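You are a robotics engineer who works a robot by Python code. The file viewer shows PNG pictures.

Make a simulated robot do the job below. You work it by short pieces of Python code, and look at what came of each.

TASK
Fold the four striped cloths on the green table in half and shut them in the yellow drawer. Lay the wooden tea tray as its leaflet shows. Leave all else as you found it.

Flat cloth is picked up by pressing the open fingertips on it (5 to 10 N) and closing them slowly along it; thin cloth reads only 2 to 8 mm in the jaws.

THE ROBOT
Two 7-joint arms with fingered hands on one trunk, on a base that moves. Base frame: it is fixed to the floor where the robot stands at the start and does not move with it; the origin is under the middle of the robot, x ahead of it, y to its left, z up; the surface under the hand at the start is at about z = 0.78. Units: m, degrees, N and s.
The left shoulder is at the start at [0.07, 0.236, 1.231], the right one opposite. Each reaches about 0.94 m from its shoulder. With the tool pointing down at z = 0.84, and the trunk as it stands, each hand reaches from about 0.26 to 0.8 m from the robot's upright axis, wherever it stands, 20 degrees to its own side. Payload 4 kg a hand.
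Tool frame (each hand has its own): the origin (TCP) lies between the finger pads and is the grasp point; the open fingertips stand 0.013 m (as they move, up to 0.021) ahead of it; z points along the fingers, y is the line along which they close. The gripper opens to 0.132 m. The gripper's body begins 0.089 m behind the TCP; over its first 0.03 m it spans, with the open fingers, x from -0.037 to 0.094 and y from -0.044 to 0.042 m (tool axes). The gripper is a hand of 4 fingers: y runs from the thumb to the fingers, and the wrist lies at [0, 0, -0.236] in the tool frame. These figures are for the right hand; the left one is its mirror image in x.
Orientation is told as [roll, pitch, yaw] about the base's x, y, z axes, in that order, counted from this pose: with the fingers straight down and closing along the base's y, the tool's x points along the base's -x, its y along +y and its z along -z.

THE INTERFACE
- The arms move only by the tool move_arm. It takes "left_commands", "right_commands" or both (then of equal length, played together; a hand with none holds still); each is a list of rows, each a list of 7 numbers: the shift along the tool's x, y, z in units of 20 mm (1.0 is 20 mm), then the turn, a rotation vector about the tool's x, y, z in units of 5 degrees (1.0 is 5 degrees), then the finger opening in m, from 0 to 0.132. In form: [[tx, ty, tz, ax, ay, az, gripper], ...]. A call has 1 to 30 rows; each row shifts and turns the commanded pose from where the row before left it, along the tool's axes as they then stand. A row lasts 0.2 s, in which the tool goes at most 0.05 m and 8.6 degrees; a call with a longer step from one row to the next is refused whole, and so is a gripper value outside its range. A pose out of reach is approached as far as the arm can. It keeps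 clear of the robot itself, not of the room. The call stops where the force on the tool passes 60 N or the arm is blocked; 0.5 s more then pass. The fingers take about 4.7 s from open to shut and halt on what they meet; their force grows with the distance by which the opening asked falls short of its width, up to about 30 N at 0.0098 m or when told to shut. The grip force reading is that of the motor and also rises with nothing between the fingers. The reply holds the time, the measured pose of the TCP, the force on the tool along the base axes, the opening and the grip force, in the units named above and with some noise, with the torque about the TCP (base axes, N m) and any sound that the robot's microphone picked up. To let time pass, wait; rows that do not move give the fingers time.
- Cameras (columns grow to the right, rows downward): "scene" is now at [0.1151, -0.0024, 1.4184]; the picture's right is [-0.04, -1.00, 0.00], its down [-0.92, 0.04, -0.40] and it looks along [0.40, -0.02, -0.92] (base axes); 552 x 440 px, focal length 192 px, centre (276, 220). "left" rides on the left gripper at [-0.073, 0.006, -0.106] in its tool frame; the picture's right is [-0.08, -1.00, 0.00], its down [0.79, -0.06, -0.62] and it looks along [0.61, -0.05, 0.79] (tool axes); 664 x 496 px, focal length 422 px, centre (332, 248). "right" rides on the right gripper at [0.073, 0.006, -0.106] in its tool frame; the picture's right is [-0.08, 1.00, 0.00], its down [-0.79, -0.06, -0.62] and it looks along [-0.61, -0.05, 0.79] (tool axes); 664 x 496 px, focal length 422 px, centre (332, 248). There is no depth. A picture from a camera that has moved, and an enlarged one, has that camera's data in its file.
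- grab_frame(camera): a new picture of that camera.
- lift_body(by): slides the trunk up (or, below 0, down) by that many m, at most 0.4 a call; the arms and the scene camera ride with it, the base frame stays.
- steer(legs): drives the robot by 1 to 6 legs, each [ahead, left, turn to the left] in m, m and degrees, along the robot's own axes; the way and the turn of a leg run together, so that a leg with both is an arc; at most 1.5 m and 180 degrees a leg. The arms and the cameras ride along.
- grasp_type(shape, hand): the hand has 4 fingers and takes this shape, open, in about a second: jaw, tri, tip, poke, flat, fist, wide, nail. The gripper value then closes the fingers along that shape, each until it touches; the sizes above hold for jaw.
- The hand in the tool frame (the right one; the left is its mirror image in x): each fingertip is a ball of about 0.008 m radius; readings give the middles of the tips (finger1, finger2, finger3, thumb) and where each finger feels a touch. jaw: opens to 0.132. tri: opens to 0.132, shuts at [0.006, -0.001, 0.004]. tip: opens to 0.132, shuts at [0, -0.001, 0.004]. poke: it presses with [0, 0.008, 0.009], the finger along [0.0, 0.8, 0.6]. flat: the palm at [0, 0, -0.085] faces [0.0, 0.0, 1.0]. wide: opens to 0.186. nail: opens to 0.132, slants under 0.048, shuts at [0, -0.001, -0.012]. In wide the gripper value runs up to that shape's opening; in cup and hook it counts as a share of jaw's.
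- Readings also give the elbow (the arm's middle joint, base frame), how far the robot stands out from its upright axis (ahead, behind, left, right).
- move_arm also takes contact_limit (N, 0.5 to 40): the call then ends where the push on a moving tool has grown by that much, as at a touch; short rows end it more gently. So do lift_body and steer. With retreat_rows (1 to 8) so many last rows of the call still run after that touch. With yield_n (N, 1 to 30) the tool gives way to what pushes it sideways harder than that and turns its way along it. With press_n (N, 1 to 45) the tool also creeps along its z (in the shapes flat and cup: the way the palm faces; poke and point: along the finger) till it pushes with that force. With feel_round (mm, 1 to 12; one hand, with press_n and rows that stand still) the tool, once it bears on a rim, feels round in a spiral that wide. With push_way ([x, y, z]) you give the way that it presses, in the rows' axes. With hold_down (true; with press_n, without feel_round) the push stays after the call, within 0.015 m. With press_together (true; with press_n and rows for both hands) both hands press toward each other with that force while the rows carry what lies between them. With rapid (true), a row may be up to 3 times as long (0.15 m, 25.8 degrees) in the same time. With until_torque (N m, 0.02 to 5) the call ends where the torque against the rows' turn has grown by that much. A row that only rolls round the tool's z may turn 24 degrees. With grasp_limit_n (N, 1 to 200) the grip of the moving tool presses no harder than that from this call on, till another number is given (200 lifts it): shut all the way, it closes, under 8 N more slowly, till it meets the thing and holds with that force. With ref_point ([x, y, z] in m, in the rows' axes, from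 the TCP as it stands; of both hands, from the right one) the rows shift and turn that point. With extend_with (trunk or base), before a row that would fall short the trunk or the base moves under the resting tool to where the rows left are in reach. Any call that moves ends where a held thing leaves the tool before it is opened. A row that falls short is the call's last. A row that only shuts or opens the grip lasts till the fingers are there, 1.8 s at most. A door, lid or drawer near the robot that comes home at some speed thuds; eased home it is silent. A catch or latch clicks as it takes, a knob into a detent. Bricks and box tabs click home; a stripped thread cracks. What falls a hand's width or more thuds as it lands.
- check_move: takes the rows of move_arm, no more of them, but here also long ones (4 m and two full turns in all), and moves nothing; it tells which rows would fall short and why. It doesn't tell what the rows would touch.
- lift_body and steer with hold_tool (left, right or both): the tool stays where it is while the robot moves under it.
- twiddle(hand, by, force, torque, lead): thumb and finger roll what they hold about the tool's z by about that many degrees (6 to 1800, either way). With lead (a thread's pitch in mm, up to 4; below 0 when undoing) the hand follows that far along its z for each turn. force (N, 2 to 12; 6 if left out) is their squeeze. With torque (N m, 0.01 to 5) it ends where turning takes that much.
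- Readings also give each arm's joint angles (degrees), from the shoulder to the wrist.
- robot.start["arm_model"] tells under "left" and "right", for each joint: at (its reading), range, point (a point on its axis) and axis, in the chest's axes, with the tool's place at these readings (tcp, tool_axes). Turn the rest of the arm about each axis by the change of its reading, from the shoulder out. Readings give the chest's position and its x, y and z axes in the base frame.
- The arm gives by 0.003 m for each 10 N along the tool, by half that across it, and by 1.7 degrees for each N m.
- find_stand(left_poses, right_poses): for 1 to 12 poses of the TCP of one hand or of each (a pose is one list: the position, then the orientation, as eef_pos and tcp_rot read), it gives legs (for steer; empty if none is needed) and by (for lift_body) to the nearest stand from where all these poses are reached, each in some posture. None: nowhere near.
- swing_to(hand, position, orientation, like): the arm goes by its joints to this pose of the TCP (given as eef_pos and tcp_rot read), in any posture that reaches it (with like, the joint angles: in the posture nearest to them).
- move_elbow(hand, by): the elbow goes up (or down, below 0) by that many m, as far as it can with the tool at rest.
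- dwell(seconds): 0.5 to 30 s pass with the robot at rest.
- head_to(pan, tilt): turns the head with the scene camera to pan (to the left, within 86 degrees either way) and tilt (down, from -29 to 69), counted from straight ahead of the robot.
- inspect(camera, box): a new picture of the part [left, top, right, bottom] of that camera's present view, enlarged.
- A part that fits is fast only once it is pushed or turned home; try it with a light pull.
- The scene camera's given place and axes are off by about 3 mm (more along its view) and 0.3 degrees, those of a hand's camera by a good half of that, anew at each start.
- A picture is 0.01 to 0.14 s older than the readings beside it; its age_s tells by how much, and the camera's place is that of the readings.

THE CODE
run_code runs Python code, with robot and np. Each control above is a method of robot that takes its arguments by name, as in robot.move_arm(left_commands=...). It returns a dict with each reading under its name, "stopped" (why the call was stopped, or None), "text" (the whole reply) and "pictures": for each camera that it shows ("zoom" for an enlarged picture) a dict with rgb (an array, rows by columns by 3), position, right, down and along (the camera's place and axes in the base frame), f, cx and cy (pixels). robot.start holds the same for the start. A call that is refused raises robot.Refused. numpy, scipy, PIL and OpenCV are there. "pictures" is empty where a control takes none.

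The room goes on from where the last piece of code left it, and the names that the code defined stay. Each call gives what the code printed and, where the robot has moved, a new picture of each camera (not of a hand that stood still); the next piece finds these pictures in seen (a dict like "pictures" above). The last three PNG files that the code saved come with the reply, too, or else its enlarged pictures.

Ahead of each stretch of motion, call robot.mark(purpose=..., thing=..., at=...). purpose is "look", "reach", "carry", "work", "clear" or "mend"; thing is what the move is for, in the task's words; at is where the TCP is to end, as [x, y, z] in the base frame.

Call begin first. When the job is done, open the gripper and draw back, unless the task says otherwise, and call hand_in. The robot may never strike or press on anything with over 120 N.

Request:
begin()

```text
The code runs in /workdir/runs/start0.
clock: 0.0
left_eef_pos: [0.6254, 0.2497, 1.0178]
left_tcp_rot: [0.2, -0.4, -0.1]
left_ft_force: [0.0, 0.0, 0.0]
left_torque: [0.0, 0.0, 0.0]
left_width: 0.1318
left_finger_force: 0.1
left_shape: jaw
left_fingertips: [[-0.0226, 0.0734, 0.0049], [0.0, 0.0738, 0.0058], [0.0229, 0.0739, 0.0047], [-0.0001, -0.0754, 0.0037]]
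left_joint angles: [120.0, 27.4, -126.6, 78.4, -73.8, 29.5, -133.3]
left_elbow: [0.356, 0.373, 1.3749]
right_eef_pos: [0.5842, -0.2365, 1.0092]
right_tcp_rot: [0.3, -0.2, 0.0]
right_ft_force: [0.0, 0.0, 0.0]
right_torque: [0.0, 0.0, 0.0]
right_width: 0.1318
right_finger_force: 0.1
right_shape: jaw
right_fingertips: [[0.023, 0.0734, 0.0048], [0.0003, 0.0736, 0.0051], [-0.0224, 0.0742, 0.0049], [0.0003, -0.0755, 0.0041]]
right_joint angles: [123.0, 31.5, -126.9, 91.1, -70.7, 27.1, 55.3]
right_elbow: [0.3402, -0.395, 1.384]
trunk travel left (down, up): [-0.711, 0.229]
robot x, y, heading: [0.0008, -0.0002, 0.1]
stands out: [0.72, 0.29, 0.46, 0.48]
chest position: [0.0053, -0.0, 1.2313]
chest axes: [[1.0, 0.0, -0.0042], [0.0, 1.0, 0.0], [0.0042, 0.0, 1.0]]
head pan, tilt: [-2.3, 66.3]
at 0 s; pictures: scene, right, left
```

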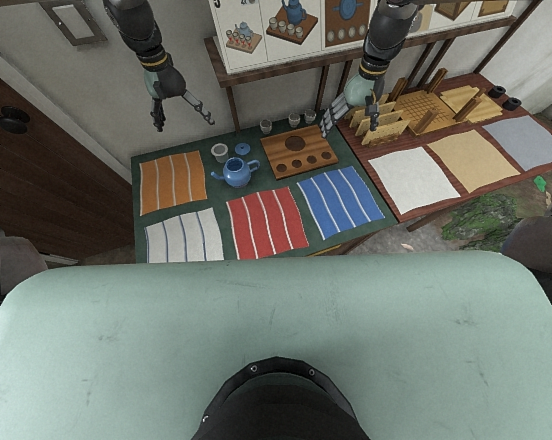

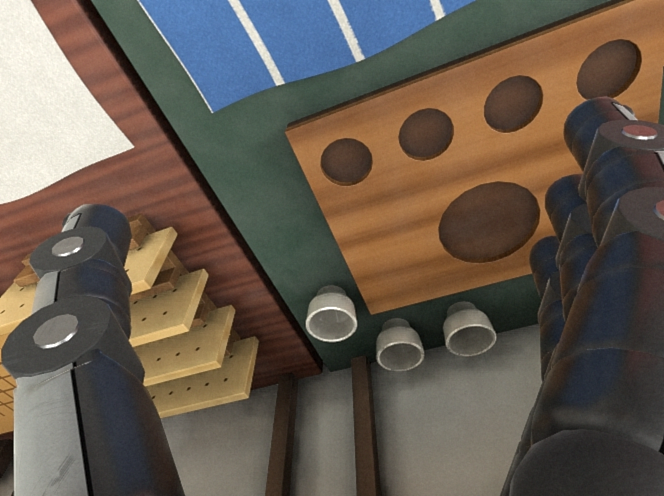

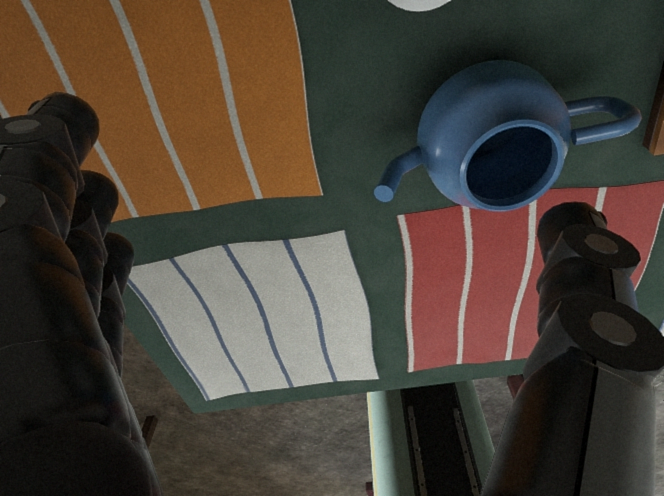

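```python
import numpy as np
from PIL import Image
print(robot.start.keys())
for k,v in robot.start['pictures'].items():
    print(k,{kk:(vv if kk!='rgb' else vv.shape) for kk,vv in v.items()})
r=robot.inspect(camera='scene',box=[200,0,400,100])
Image.fromarray(r['pictures']['zoom']['rgb']).save('a.png')
print({kk:(vv if kk!='rgb' else vv.shape) for kk,vv in r['pictures']['zoom'].items()})
r=robot.inspect(camera='scene',box=[190,100,360,210])
Image.fromarray(r['pictures']['zoom']['rgb']).save('b.png')
r=robot.inspect(camera='scene',box=[120,130,420,290])
Image.fromarray(r['pictures']['zoom']['rgb']).save('c.png')
print(robot.start['arm_model'])
```

```text
dict_keys(['stopped', 'text', 'clock', 'left_eef_pos', 'left_tcp_rot', 'left_ft_force', 'left_torque', 'left_width', 'left_finger_force', 'left_shape', 'left_fingertips', 'left_joint angles', 'left_elbow', 'right_eef_pos', 'right_tcp_rot', 'right_ft_force', 'right_torque', 'right_width', 'right_finger_force', 'right_shape', 'right_fingertips', 'right_joint angles', 'right_elbow', 'trunk travel left (down, up)', 'robot x, y, heading', 'stands out', 'chest position', 'chest axes', 'head pan, tilt', 'pictures', 'arm_model'])
scene {'position': array([ 0.1151, -0.0024,  1.4184]), 'right': array([-4.090e-02, -9.992e-01,  2.000e-04]), 'down': array([-0.9164,  0.0374, -0.3986]), 'along': array([ 0.3982, -0.0165, -0.9171]), 'f': 191.5, 'cx': 276.0, 'cy': 220.0, 'age_s': 0.04, 'rgb': (440, 552, 3)}
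right {'position': array([ 0.5112, -0.2312,  1.1158]), 'right': array([0.0761, 0.9971, 0.0033]), 'down': array([ 0.784 , -0.0618,  0.6178]), 'along': array([ 0.6161, -0.0444, -0.7864]), 'f': 421.8, 'cx': 332.0, 'cy': 248.0, 'age_s': 0.014, 'rgb': (496, 664, 3)}
left {'position': array([0.697 , 0.2556, 1.125 ]), 'right': array([ 0.0764, -0.9971, -0.0013]), 'down': array([-0.7891, -0.0613,  0.6113]), 'along': array([-0.6096, -0.0456, -0.7914]), 'f': 421.8, 'cx': 332.0, 'cy': 248.0, 'age_s': 0.043, 'rgb': (496, 664, 3)}
{'position': array([ 0.1151, -0.0024,  1.4184]), 'right': array([-4.090e-02, -9.992e-01,  2.000e-04]), 'down': array([-0.9164,  0.0374, -0.3986]), 'along': array([ 0.3982, -0.0165, -0.9171]), 'f': 528.5, 'cx': 209.8, 'cy': 607.2, 'age_s': 0.04, 'rgb': (440, 552, 3)}
{'left': {'at': [119.98, 27.43, -126.61, 78.35, -73.82, 29.48, -133.33], 'range': [[-66.0, 170.0], [-23.0, 147.0], [-147.0, 147.0], [2.0, 144.0], [-84.0, 84.0], [-115.0, 115.0], [-172.0, 172.0]], 'point': [[0.0648, 0.1623, 0.0006], [0.0648, 0.2355, 0.0006], [0.1447, 0.2835, 0.0471], [0.3506, 0.3731, 0.1454], [0.5837, 0.2224, 0.0962], [0.6129, 0.2491, 0.0285], [0.6138, 0.2492, -0.0265]], 'axis': [[0.0, -1.0, 0.0], [-0.5034, 0.0, 0.864], [-0.7669, -0.4606, -0.4468], [0.1668, 0.5293, -0.8319], [-0.626, -0.595, -0.5041], [-0.6852, 0.7283, -0.0088], [-0.0161, -0.003, 0.9999]], 'slides': [False, False, False, False, False, False, False], 'tcp': [0.6167, 0.2498, -0.2079], 'tool_axes': [[-0.9999, 0.0013, -0.0161], [0.0013, 1.0, 0.0031], [0.0161, 0.003, -0.9999]]}, 'right': {'at': [122.96, 31.46, -126.93, 91.14, -70.72, 27.1, 55.29], 'range': [[-66.0, 170.0], [-23.0, 147.0], [-147.0, 147.0], [2.0, 144.0], [-84.0, 84.0], [-115.0, 115.0], [-172.0, 172.0]], 'point': [[0.0648, -0.1623, 0.0006], [0.0648, -0.2355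, 0.0006], [0.1392, -0.2899, 0.0492], [0.334, -0.3954, 0.1542], [0.5428, -0.2174, 0.0892], [0.573, -0.2375, 0.0196], [0.5736, -0.2372, -0.0354]], 'axis': [[0.0, -1.0, 0.0], [0.5475, 0.0, -0.8368], [0.7138, -0.5219, 0.467], [-0.1753, 0.5125, 0.8406], [0.7271, -0.5082, 0.4615], [0.5686, 0.8225, 0.0099], [0.0111, 0.0044, -0.9999]], 'slides': [False, False, False, False, False, False, False], 'tcp': [0.5756, -0.2364, -0.2167], 'tool_axes': [[-0.9999, -0.0008, -0.0111], [-0.0009, 1.0, 0.0044], [0.0111, 0.0044, -0.9999]]}}
at 0 s; pictures: a.png, b.png, c.png
```

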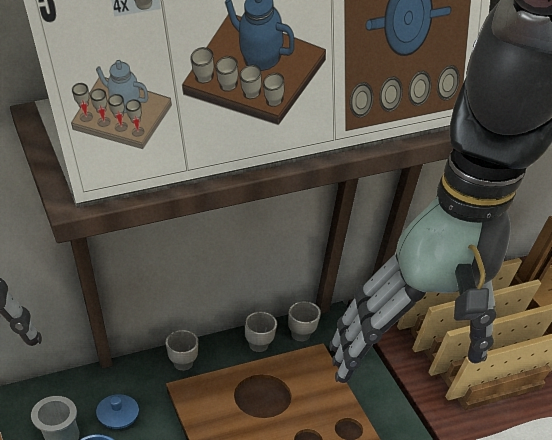

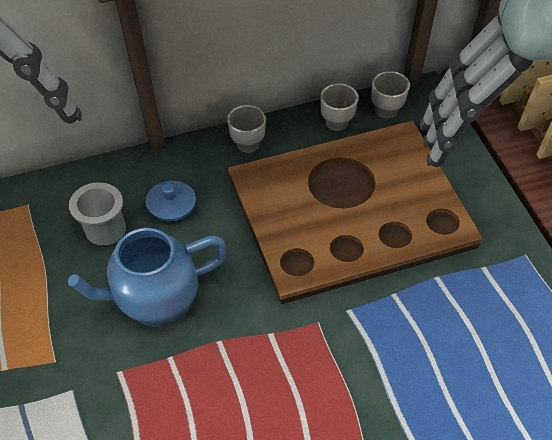

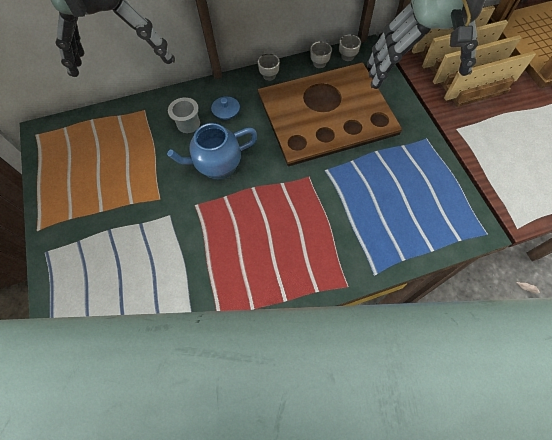

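```python
S0=robot.start['pictures']
robot.mark(purpose='look',thing='leaflet',at=[0.5842,-0.2365,1.0092])
r=robot.head_to(pan=-10,tilt=25)
print(r['text'])
```

```text
clock: 1.5
left_eef_pos: [0.6258, 0.2497, 1.018]
left_tcp_rot: [0.2, -0.4, -0.1]
left_ft_force: [0.1, 0.1, -0.2]
left_torque: [-0.02, 0.01, 0.0]
left_width: 0.1318
left_finger_force: 0.1
left_shape: jaw
left_fingertips: [[-0.0226, 0.0734, 0.0049], [0.0, 0.0738, 0.0058], [0.0229, 0.0739, 0.0047], [-0.0001, -0.0754, 0.0037]]
left_joint angles: [120.0, 27.3, -126.7, 78.1, -73.9, 29.6, -133.5]
left_elbow: [0.3569, 0.3728, 1.3749]
right_eef_pos: [0.5845, -0.2365, 1.0093]
right_tcp_rot: [0.2, -0.1, 0.1]
right_ft_force: [-0.2, 0.0, -0.2]
right_torque: [-0.01, -0.04, 0.0]
right_width: 0.1318
right_finger_force: 0.1
right_shape: jaw
right_fingertips: [[0.023, 0.0734, 0.0048], [0.0003, 0.0736, 0.0051], [-0.0224, 0.0742, 0.0049], [0.0003, -0.0755, 0.0041]]
right_joint angles: [122.9, 31.4, -126.9, 91.0, -70.8, 27.2, 55.2]
right_elbow: [0.3402, -0.395, 1.384]
trunk travel left (down, up): [-0.711, 0.229]
robot x, y, heading: [0.0008, -0.0002, 0.1]
stands out: [0.72, 0.29, 0.46, 0.48]
chest position: [0.0054, -0.0, 1.2313]
chest axes: [[1.0, 0.0, -0.0043], [0.0, 1.0, 0.0], [0.0043, 0.0, 1.0]]
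head pan, tilt: [-10.0, 25.1]
at 1 s; pictures: scene
```

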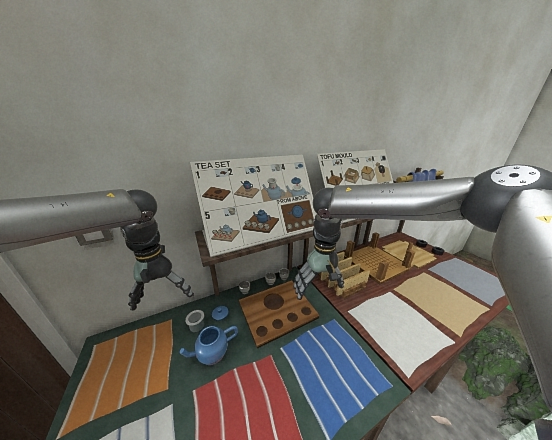

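```python
S1=seen['scene']
def zoom(cam,box,name,scale=2):
    r=robot.inspect(camera=cam,box=box)
    z=r['pictures']['zoom']
    im=Image.fromarray(z['rgb'])
    if scale!=1: im=im.resize((int(im.width*scale),int(im.height*scale)),Image.LANCZOS)
    im.save(name)
    return z
zoom('scene',[185,150,325,260],'a.png')
zoom('scene',[190,155,265,215],'b.png')
zoom('scene',[250,155,325,215],'c.png')
```

```text
at 1 s; pictures: a.png, b.png, c.png
```

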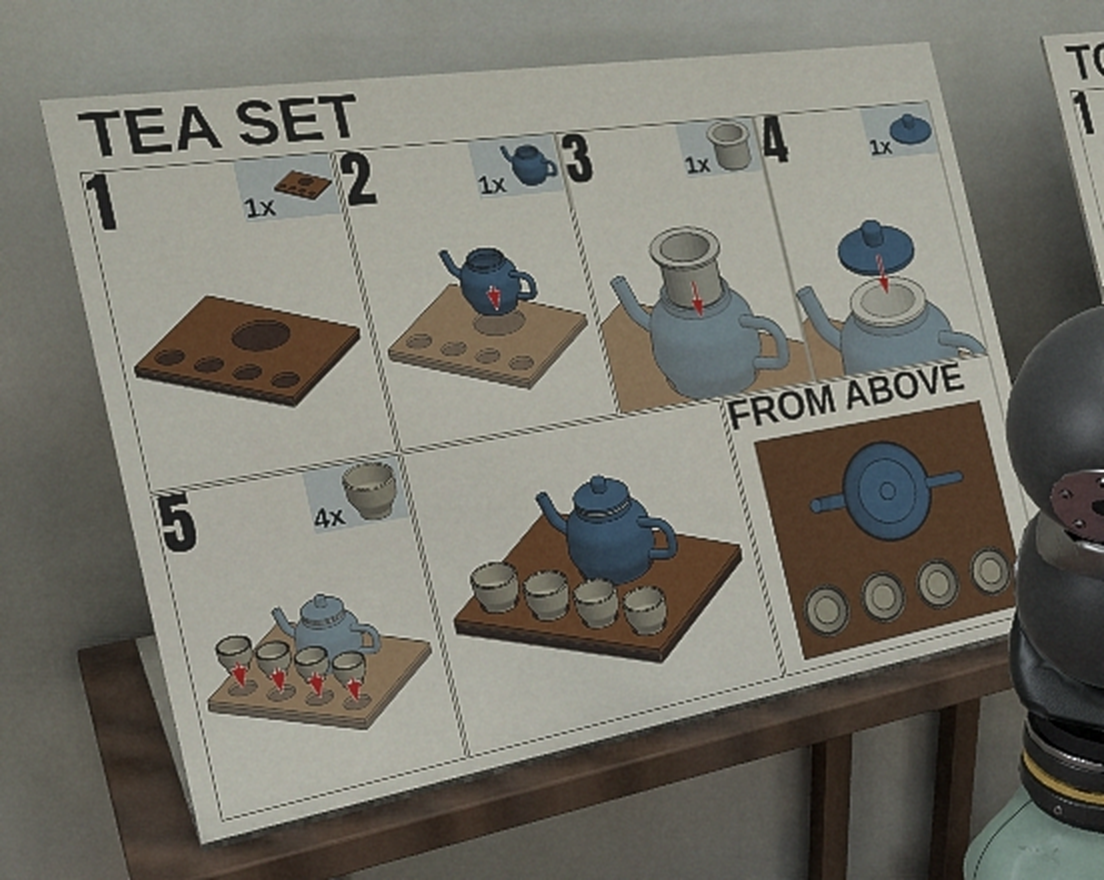

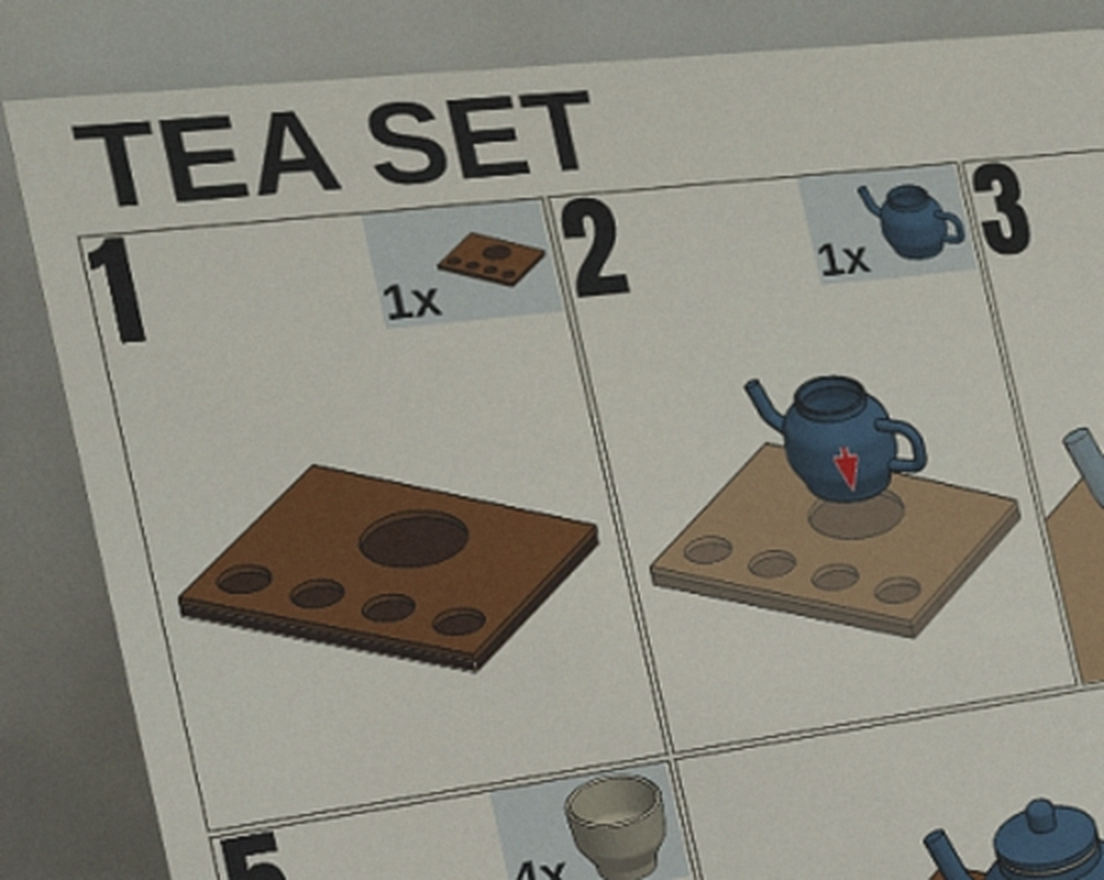

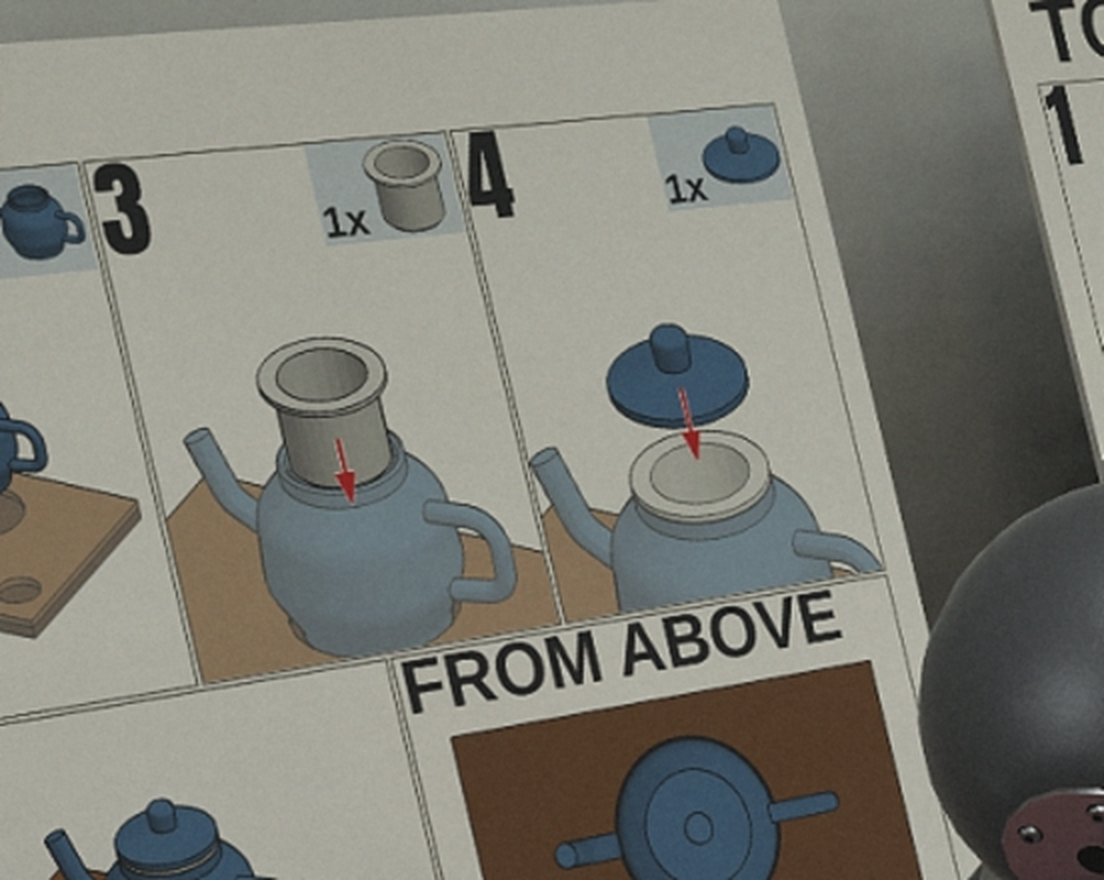

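```python
zoom('scene',[200,195,275,255],'a.png')
zoom('scene',[255,190,325,246],'b.png')
zoom('scene',[170,255,340,375],'c.png')
```

```text
at 1 s; pictures: a.png, b.png, c.png
```

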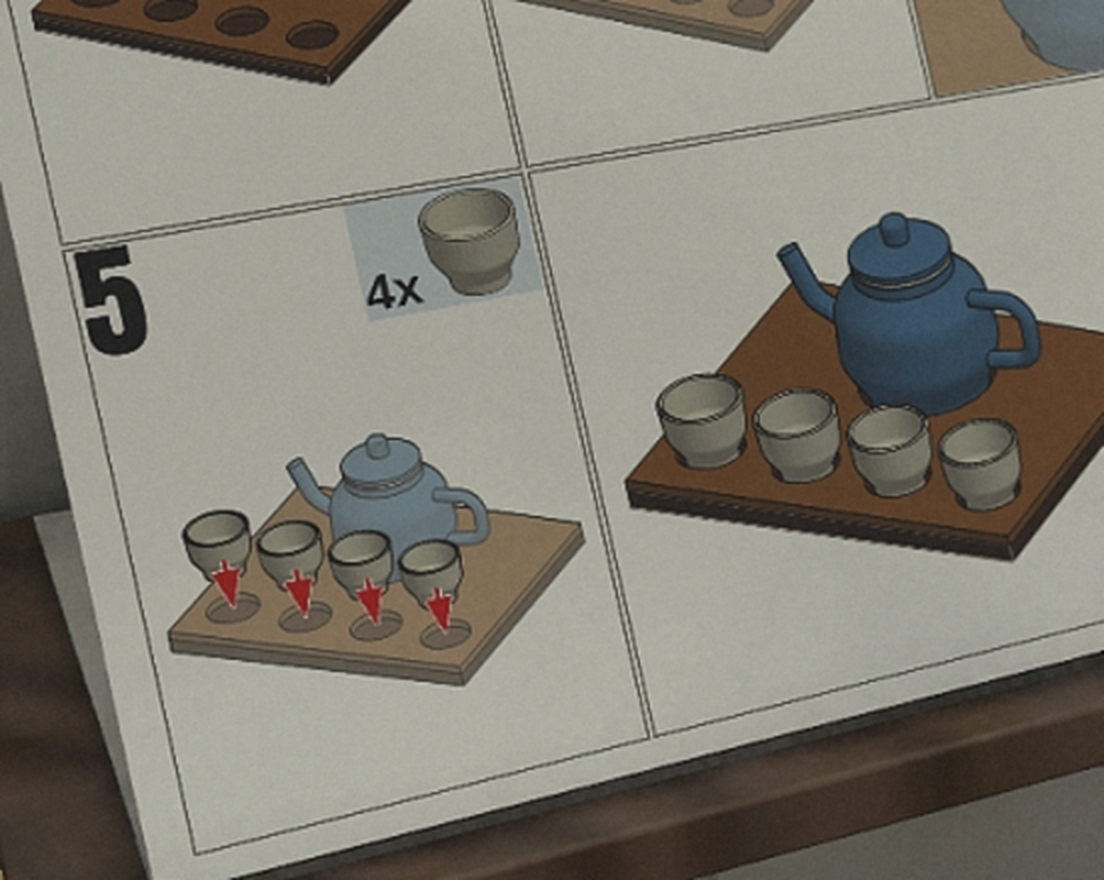

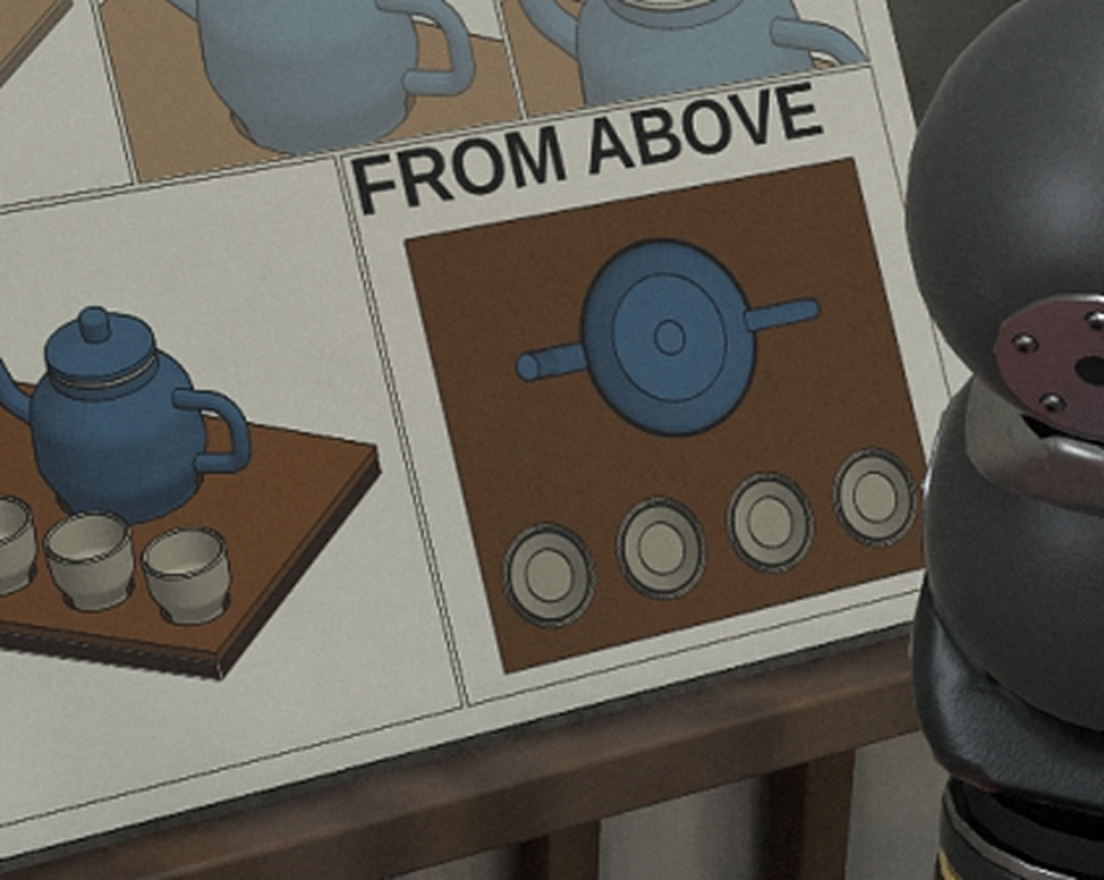

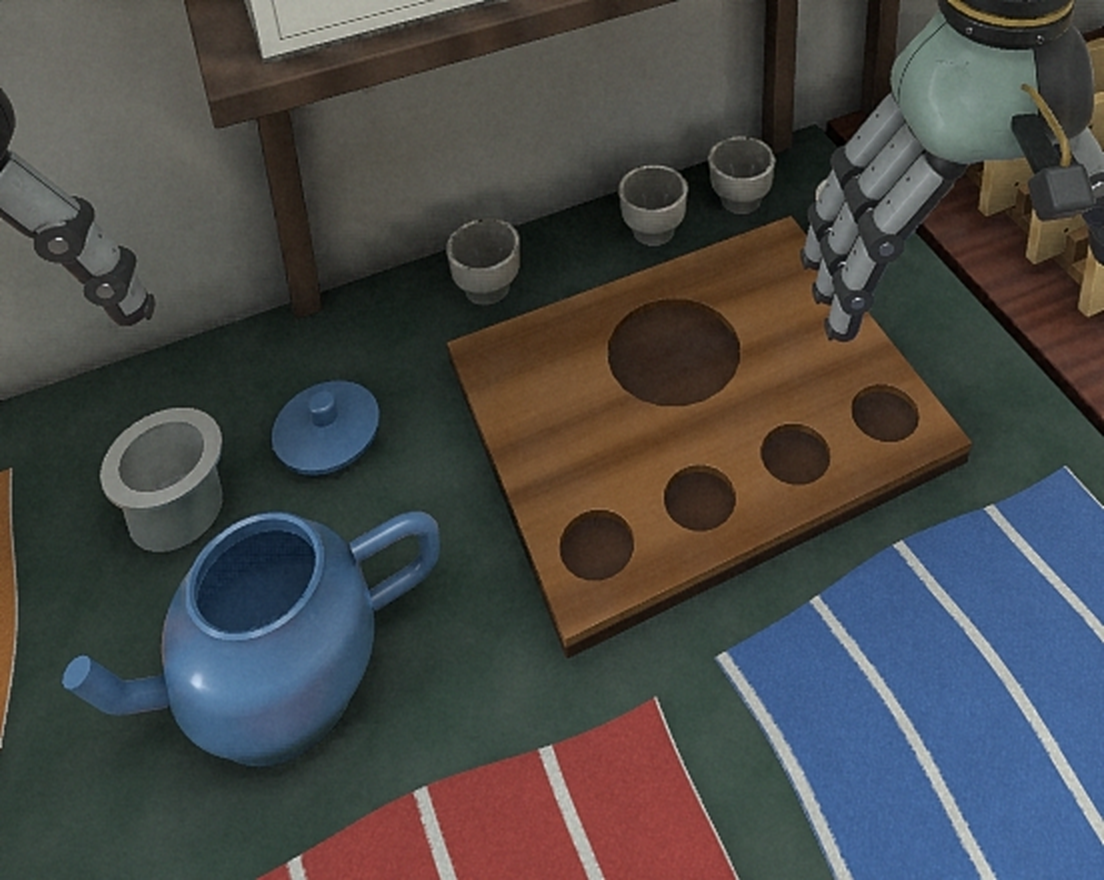

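```python
zoom('scene',[310,140,470,270],'a.png')
zoom('scene',[320,220,500,360],'b.png')
zoom('scene',[0,220,230,440],'c.png')
```

```text
at 1 s; pictures: a.png, b.png, c.png
```

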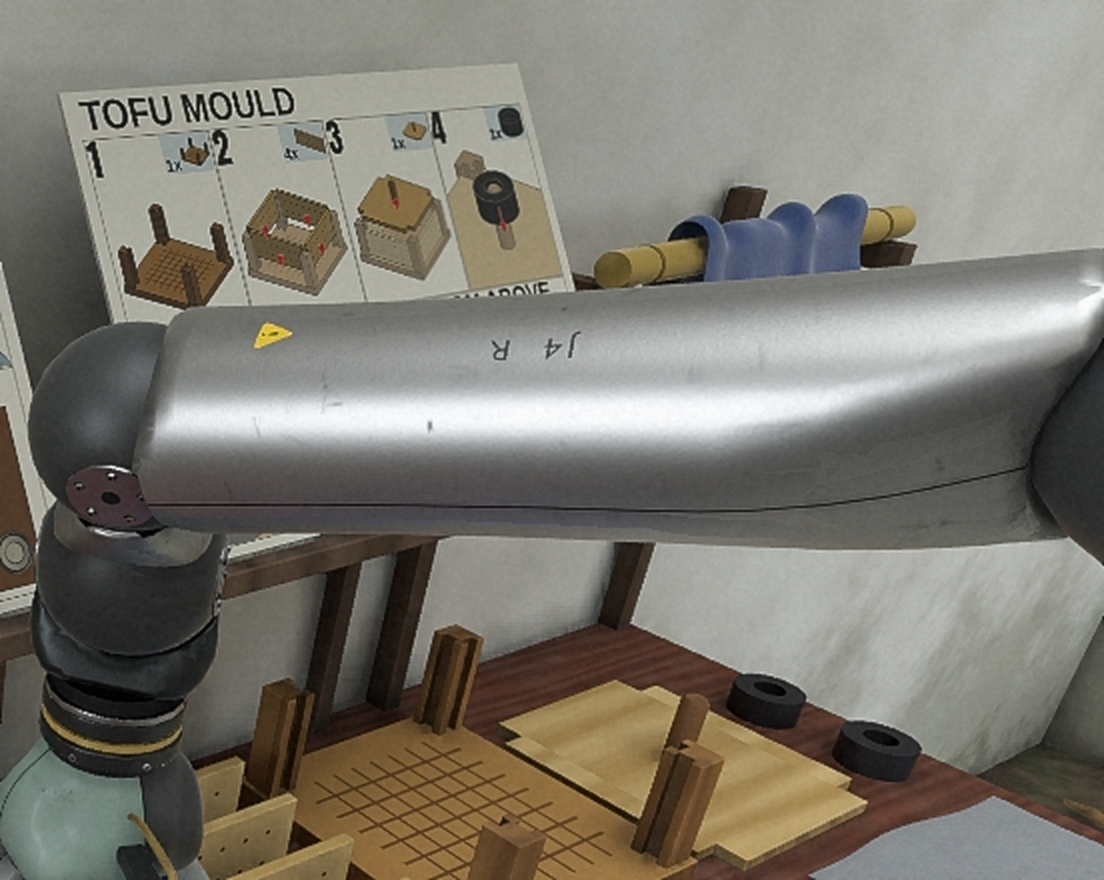

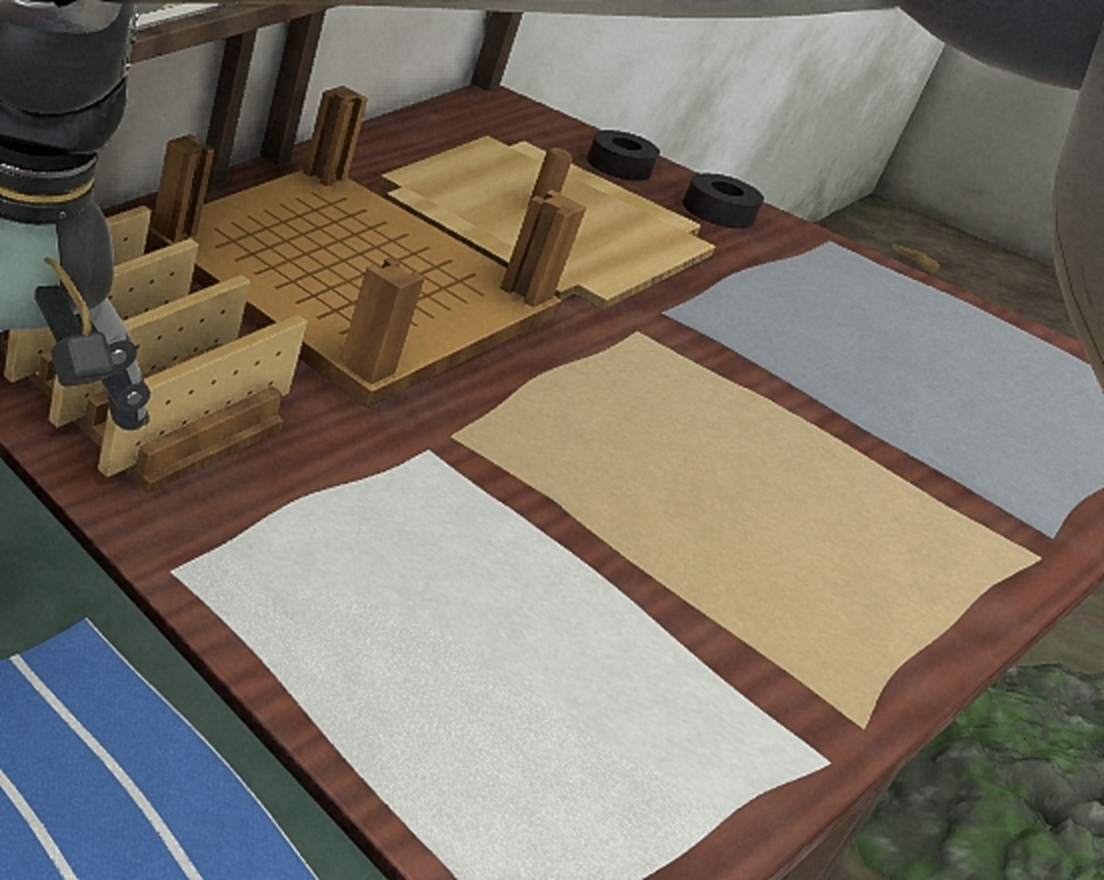

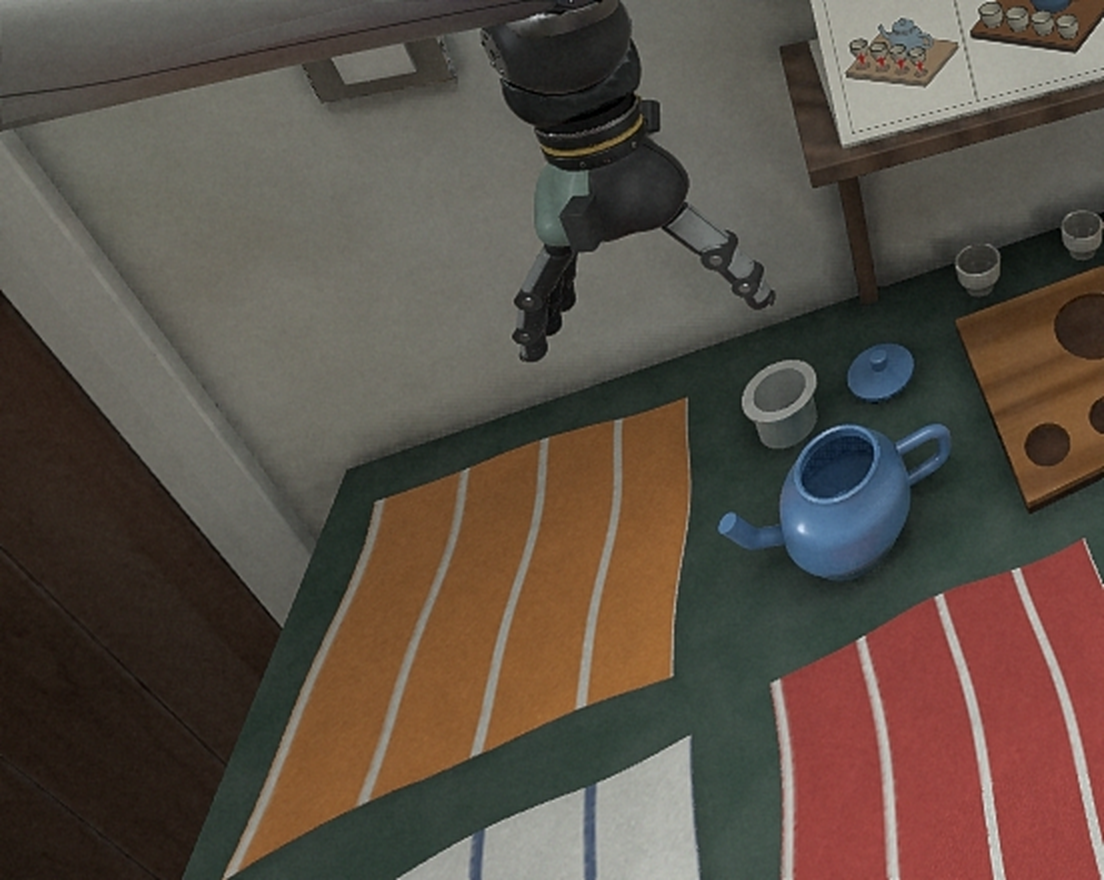

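```python
z=zoom('left',[360,30,660,250],'a.png',1.6)
z=zoom('right',[270,250,560,440],'b.png',1.6)
zoom('scene',[340,290,552,440],'c.png')
```

```text
at 1 s; pictures: a.png, b.png, c.png
```

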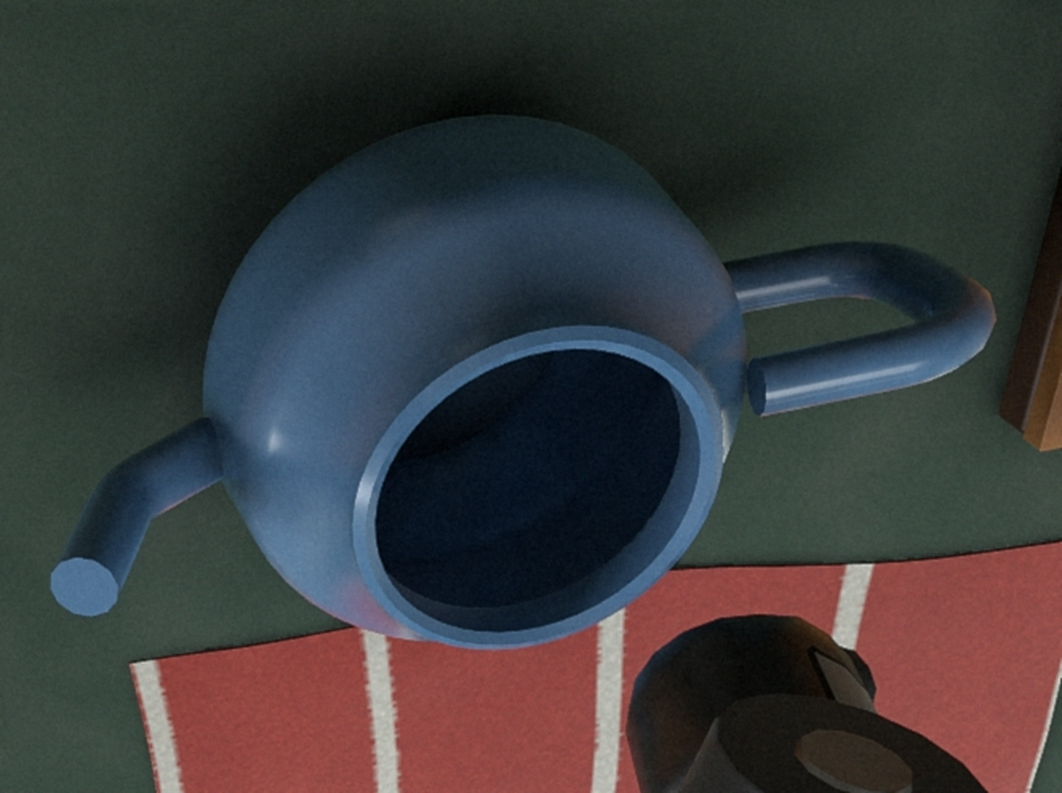

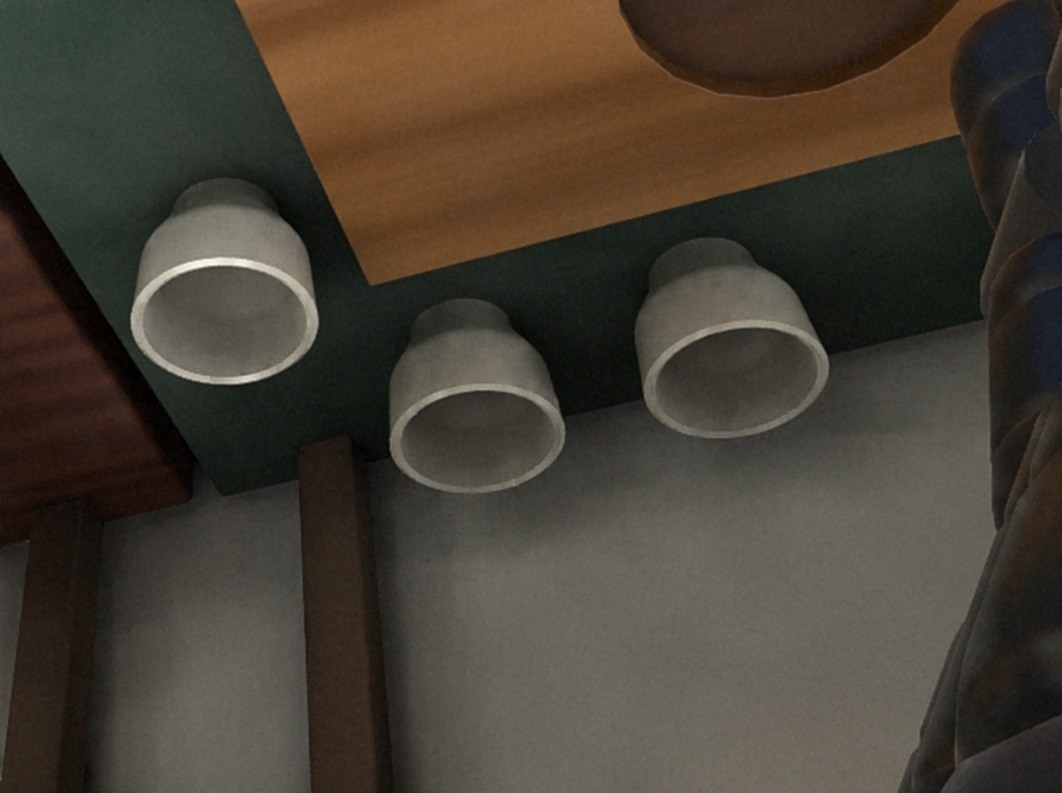

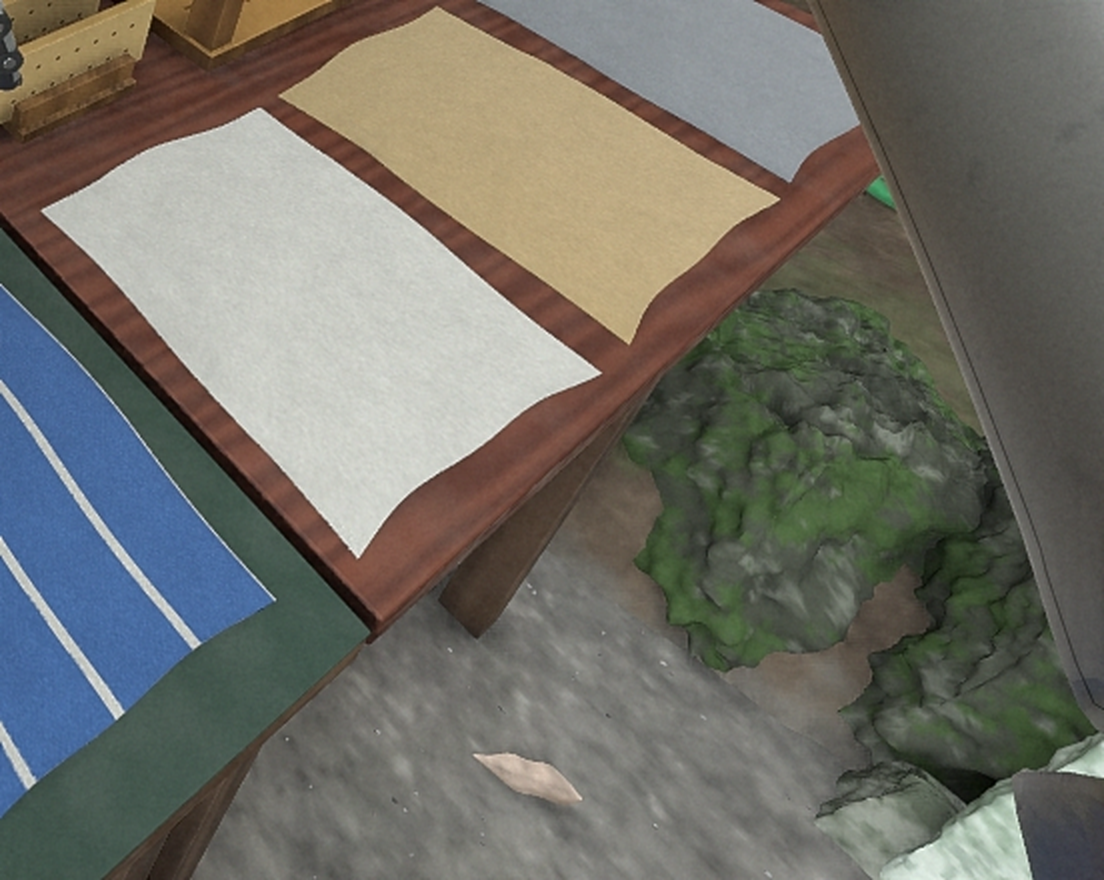

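```python
import cv2
from scipy.spatial.transform import Rotation as Rot
from scipy.optimize import least_squares
np.set_printoptions(precision=4,suppress=True,linewidth=150)
def ray(c,u,v):
    d=np.array(c['along'])+np.array(c['right'])*(u-c['cx'])/c['f']+np.array(c['down'])*(v-c['cy'])/c['f']
    return np.array(c['position']),d/np.linalg.norm(d)
def onz(c,u,v,z):
    p,d=ray(c,u,v); return p+d*(z-p[2])/d[2]
def proj(c,P):
    q=np.array(P)-np.array(c['position'])
    w=q@np.array(c['along'])
    return np.stack([c['cx']+c['f']*(q@np.array(c['right']))/w, c['cy']+c['f']*(q@np.array(c['down']))/w],-1)
def tri(obs):
    A=np.zeros((3,3));b=np.zeros(3)
    for c,u,v in obs:
        p,d=ray(c,u,v);M=np.eye(3)-np.outer(d,d);A+=M;b+=M@p
    X=np.linalg.solve(A,b)
    return X,[float(np.linalg.norm(np.cross(X-ray(c,u,v)[0],ray(c,u,v)[1]))) for c,u,v in obs]
L0=S0['left'];R0=S0['right'];C0=S0['scene']
print('red far-left',tri([(L0,398,215.5),(C0,226,201.3)]))
print('white far-right',tri([(L0,345,230.5),(C0,212.3,207.5)]))
print('orange near-right',tri([(L0,323,194.5),(C0,207,198.5)]))
print('blue far-right',tri([(R0,213,112.5),(C0,352.8,166)]))
print('tray near-right',tri([(R0,286,130),(C0,338.3,162.3)]))
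print('tray far-right',tri([(R0,371,315),(C0,317.6,124.7)]))
def ortho(c,z,x0,x1,y0,y1,res=0.001):
    xs=np.arange(x1,x0,-res);ys=np.arange(y1,y0,-res)
    X,Y=np.meshgrid(xs,ys,indexing='ij')
    P=np.stack([X,Y,np.full_like(X,z)],-1)
    uv=proj(c,P).astype(np.float32)
    return cv2.remap(c['rgb'],uv[...,0]-0.5,uv[...,1]-0.5,cv2.INTER_CUBIC)
Image.fromarray(ortho(C0,0.78,0.1,0.95,-0.6,0.6)).save('a.png')
Image.fromarray(ortho(S1,0.78,0.1,0.95,-0.6,0.6)).save('b.png')
Image.fromarray(ortho(L0,0.78,0.1,0.95,-0.6,0.6)).save('c.png')
```

```text
red far-left (array([0.4768, 0.1736, 0.7802]), [0.0011598389017061896, 0.0011598389017061892])
white far-right (array([0.4536, 0.2235, 0.7784]), [0.0008394021266527689, 0.0008394021266526694])
orange near-right (array([0.4934, 0.2479, 0.7781]), [0.0012140174475704943, 0.0012140174475704334])
blue far-right (array([ 0.628 , -0.3404,  0.7755]), [0.003933006356989104, 0.003933006356989198])
tray near-right (array([ 0.6435, -0.2808,  0.784 ]), [0.003279605908645223, 0.0032796059086451575])
tray far-right (array([ 0.8339, -0.2153,  0.813 ]), [0.004378117916395191, 0.004378117916395058])
at 1 s; pictures: a.png, b.png, c.png
```

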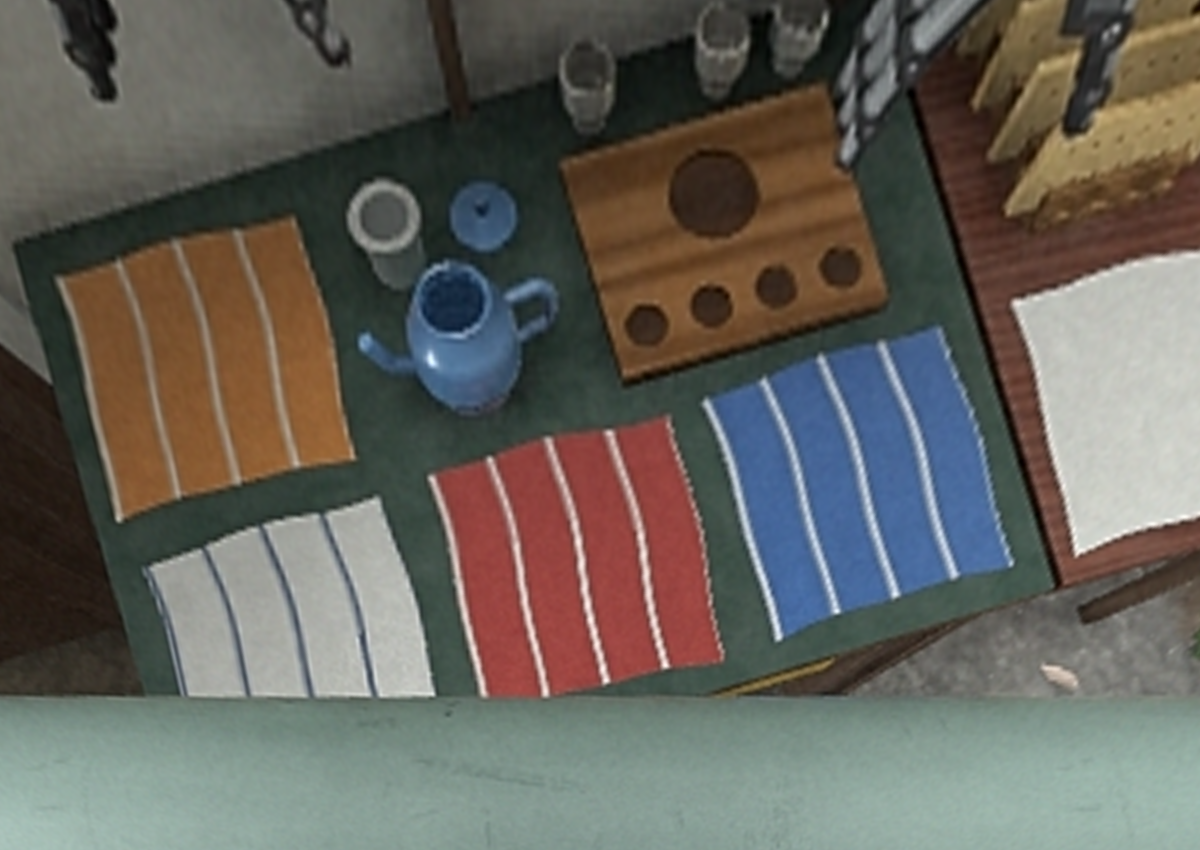

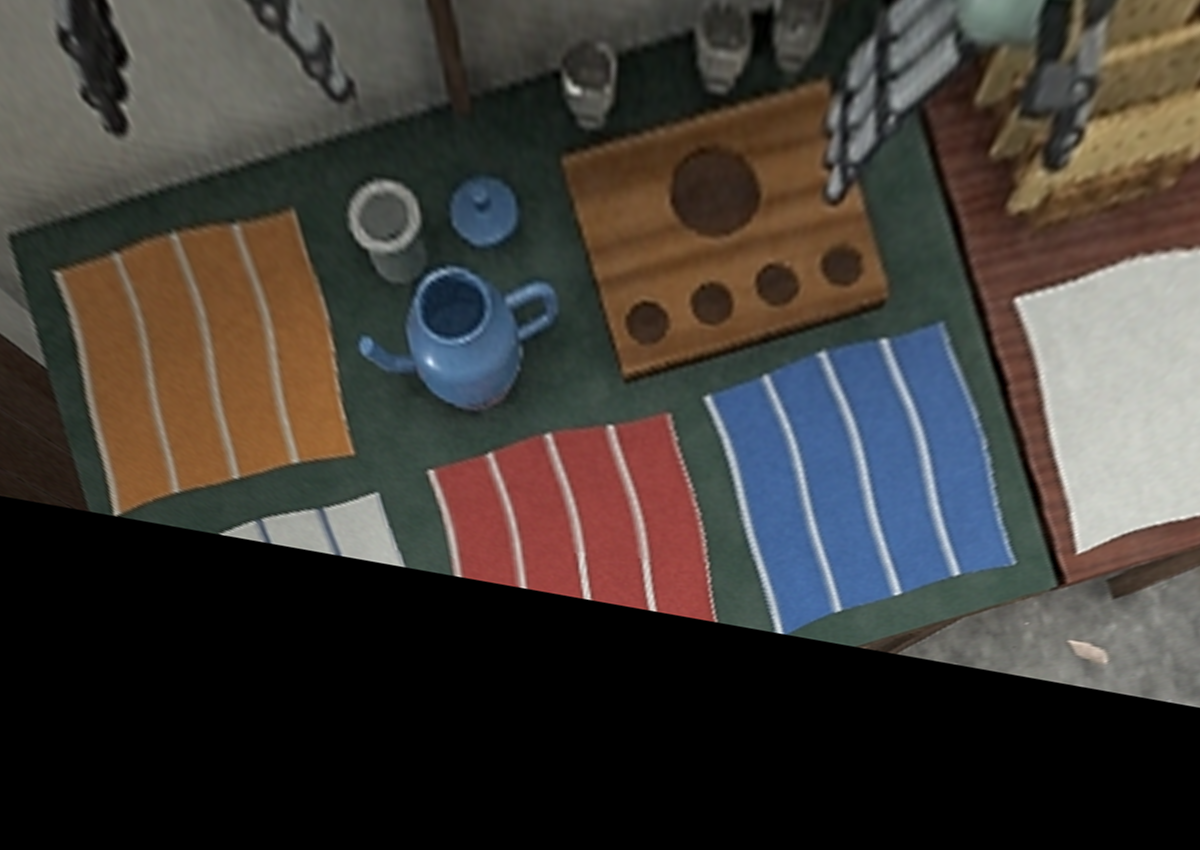

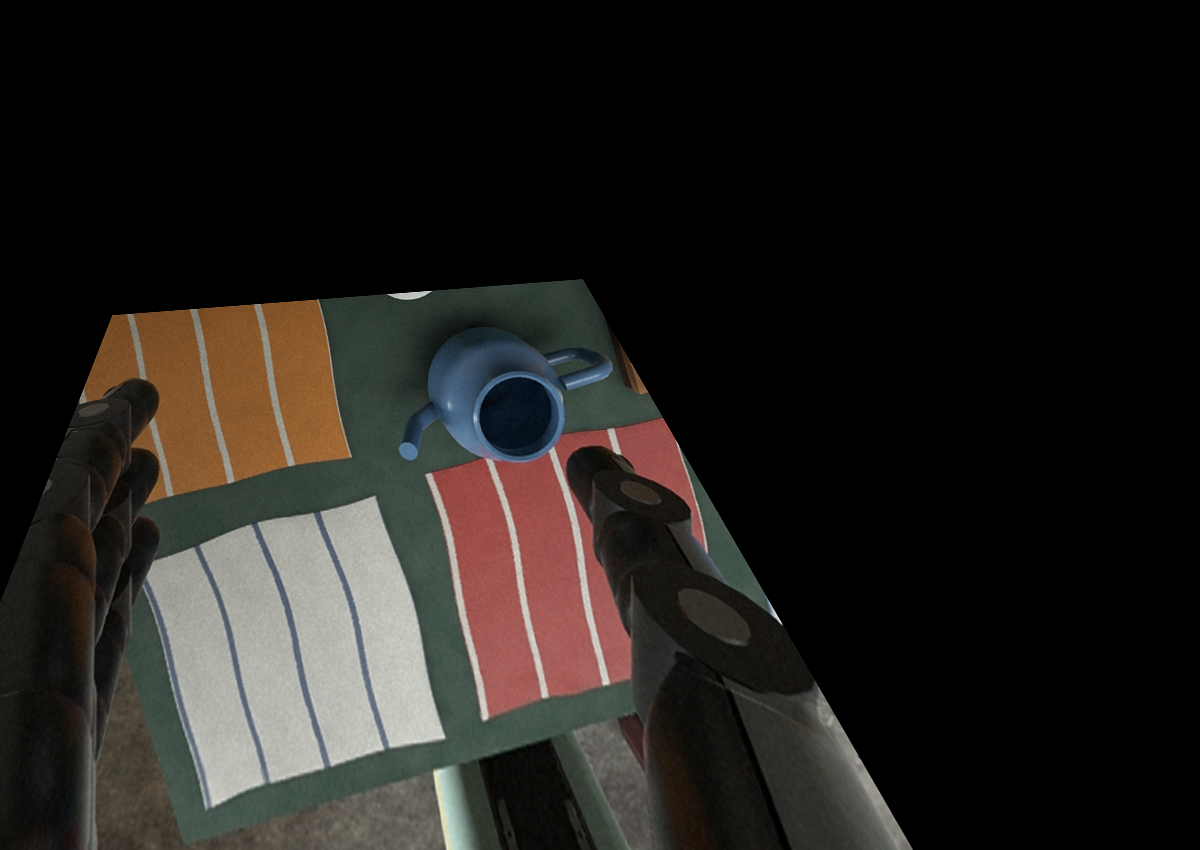

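```python
z=zoom('left',[130,340,560,496],'a.png',1.6)
im=z['rgb'].astype(float); im=(255*(im/255)**0.6).astype(np.uint8); Image.fromarray(im).resize((1100,820)).save('a.png')
Image.fromarray(C0['rgb'][220:280,280:400]).resize((1200,600),Image.BICUBIC).save('b.png')
# table corners
print('near-left',onz(L0,194,413,0.779))
print('near-right',onz(C0,398.5,222.5,0.779), onz(S1,410.5,391,0.779))
print('far-left',onz(C0,131,157,0.779),onz(S1,87.5,337.5,0.779))
print('far-right',onz(R0,331,371,0.779))
```

```text
near-left [0.1056 0.4165 0.779 ]
near-right [ 0.3648 -0.4567  0.779 ] [ 0.3678 -0.4579  0.779 ]
far-left [0.7094 0.5895 0.779 ] [0.7157 0.5905 0.779 ]
far-right [ 0.9804 -0.2672  0.779 ]
at 1 s; pictures: a.png, b.png
```

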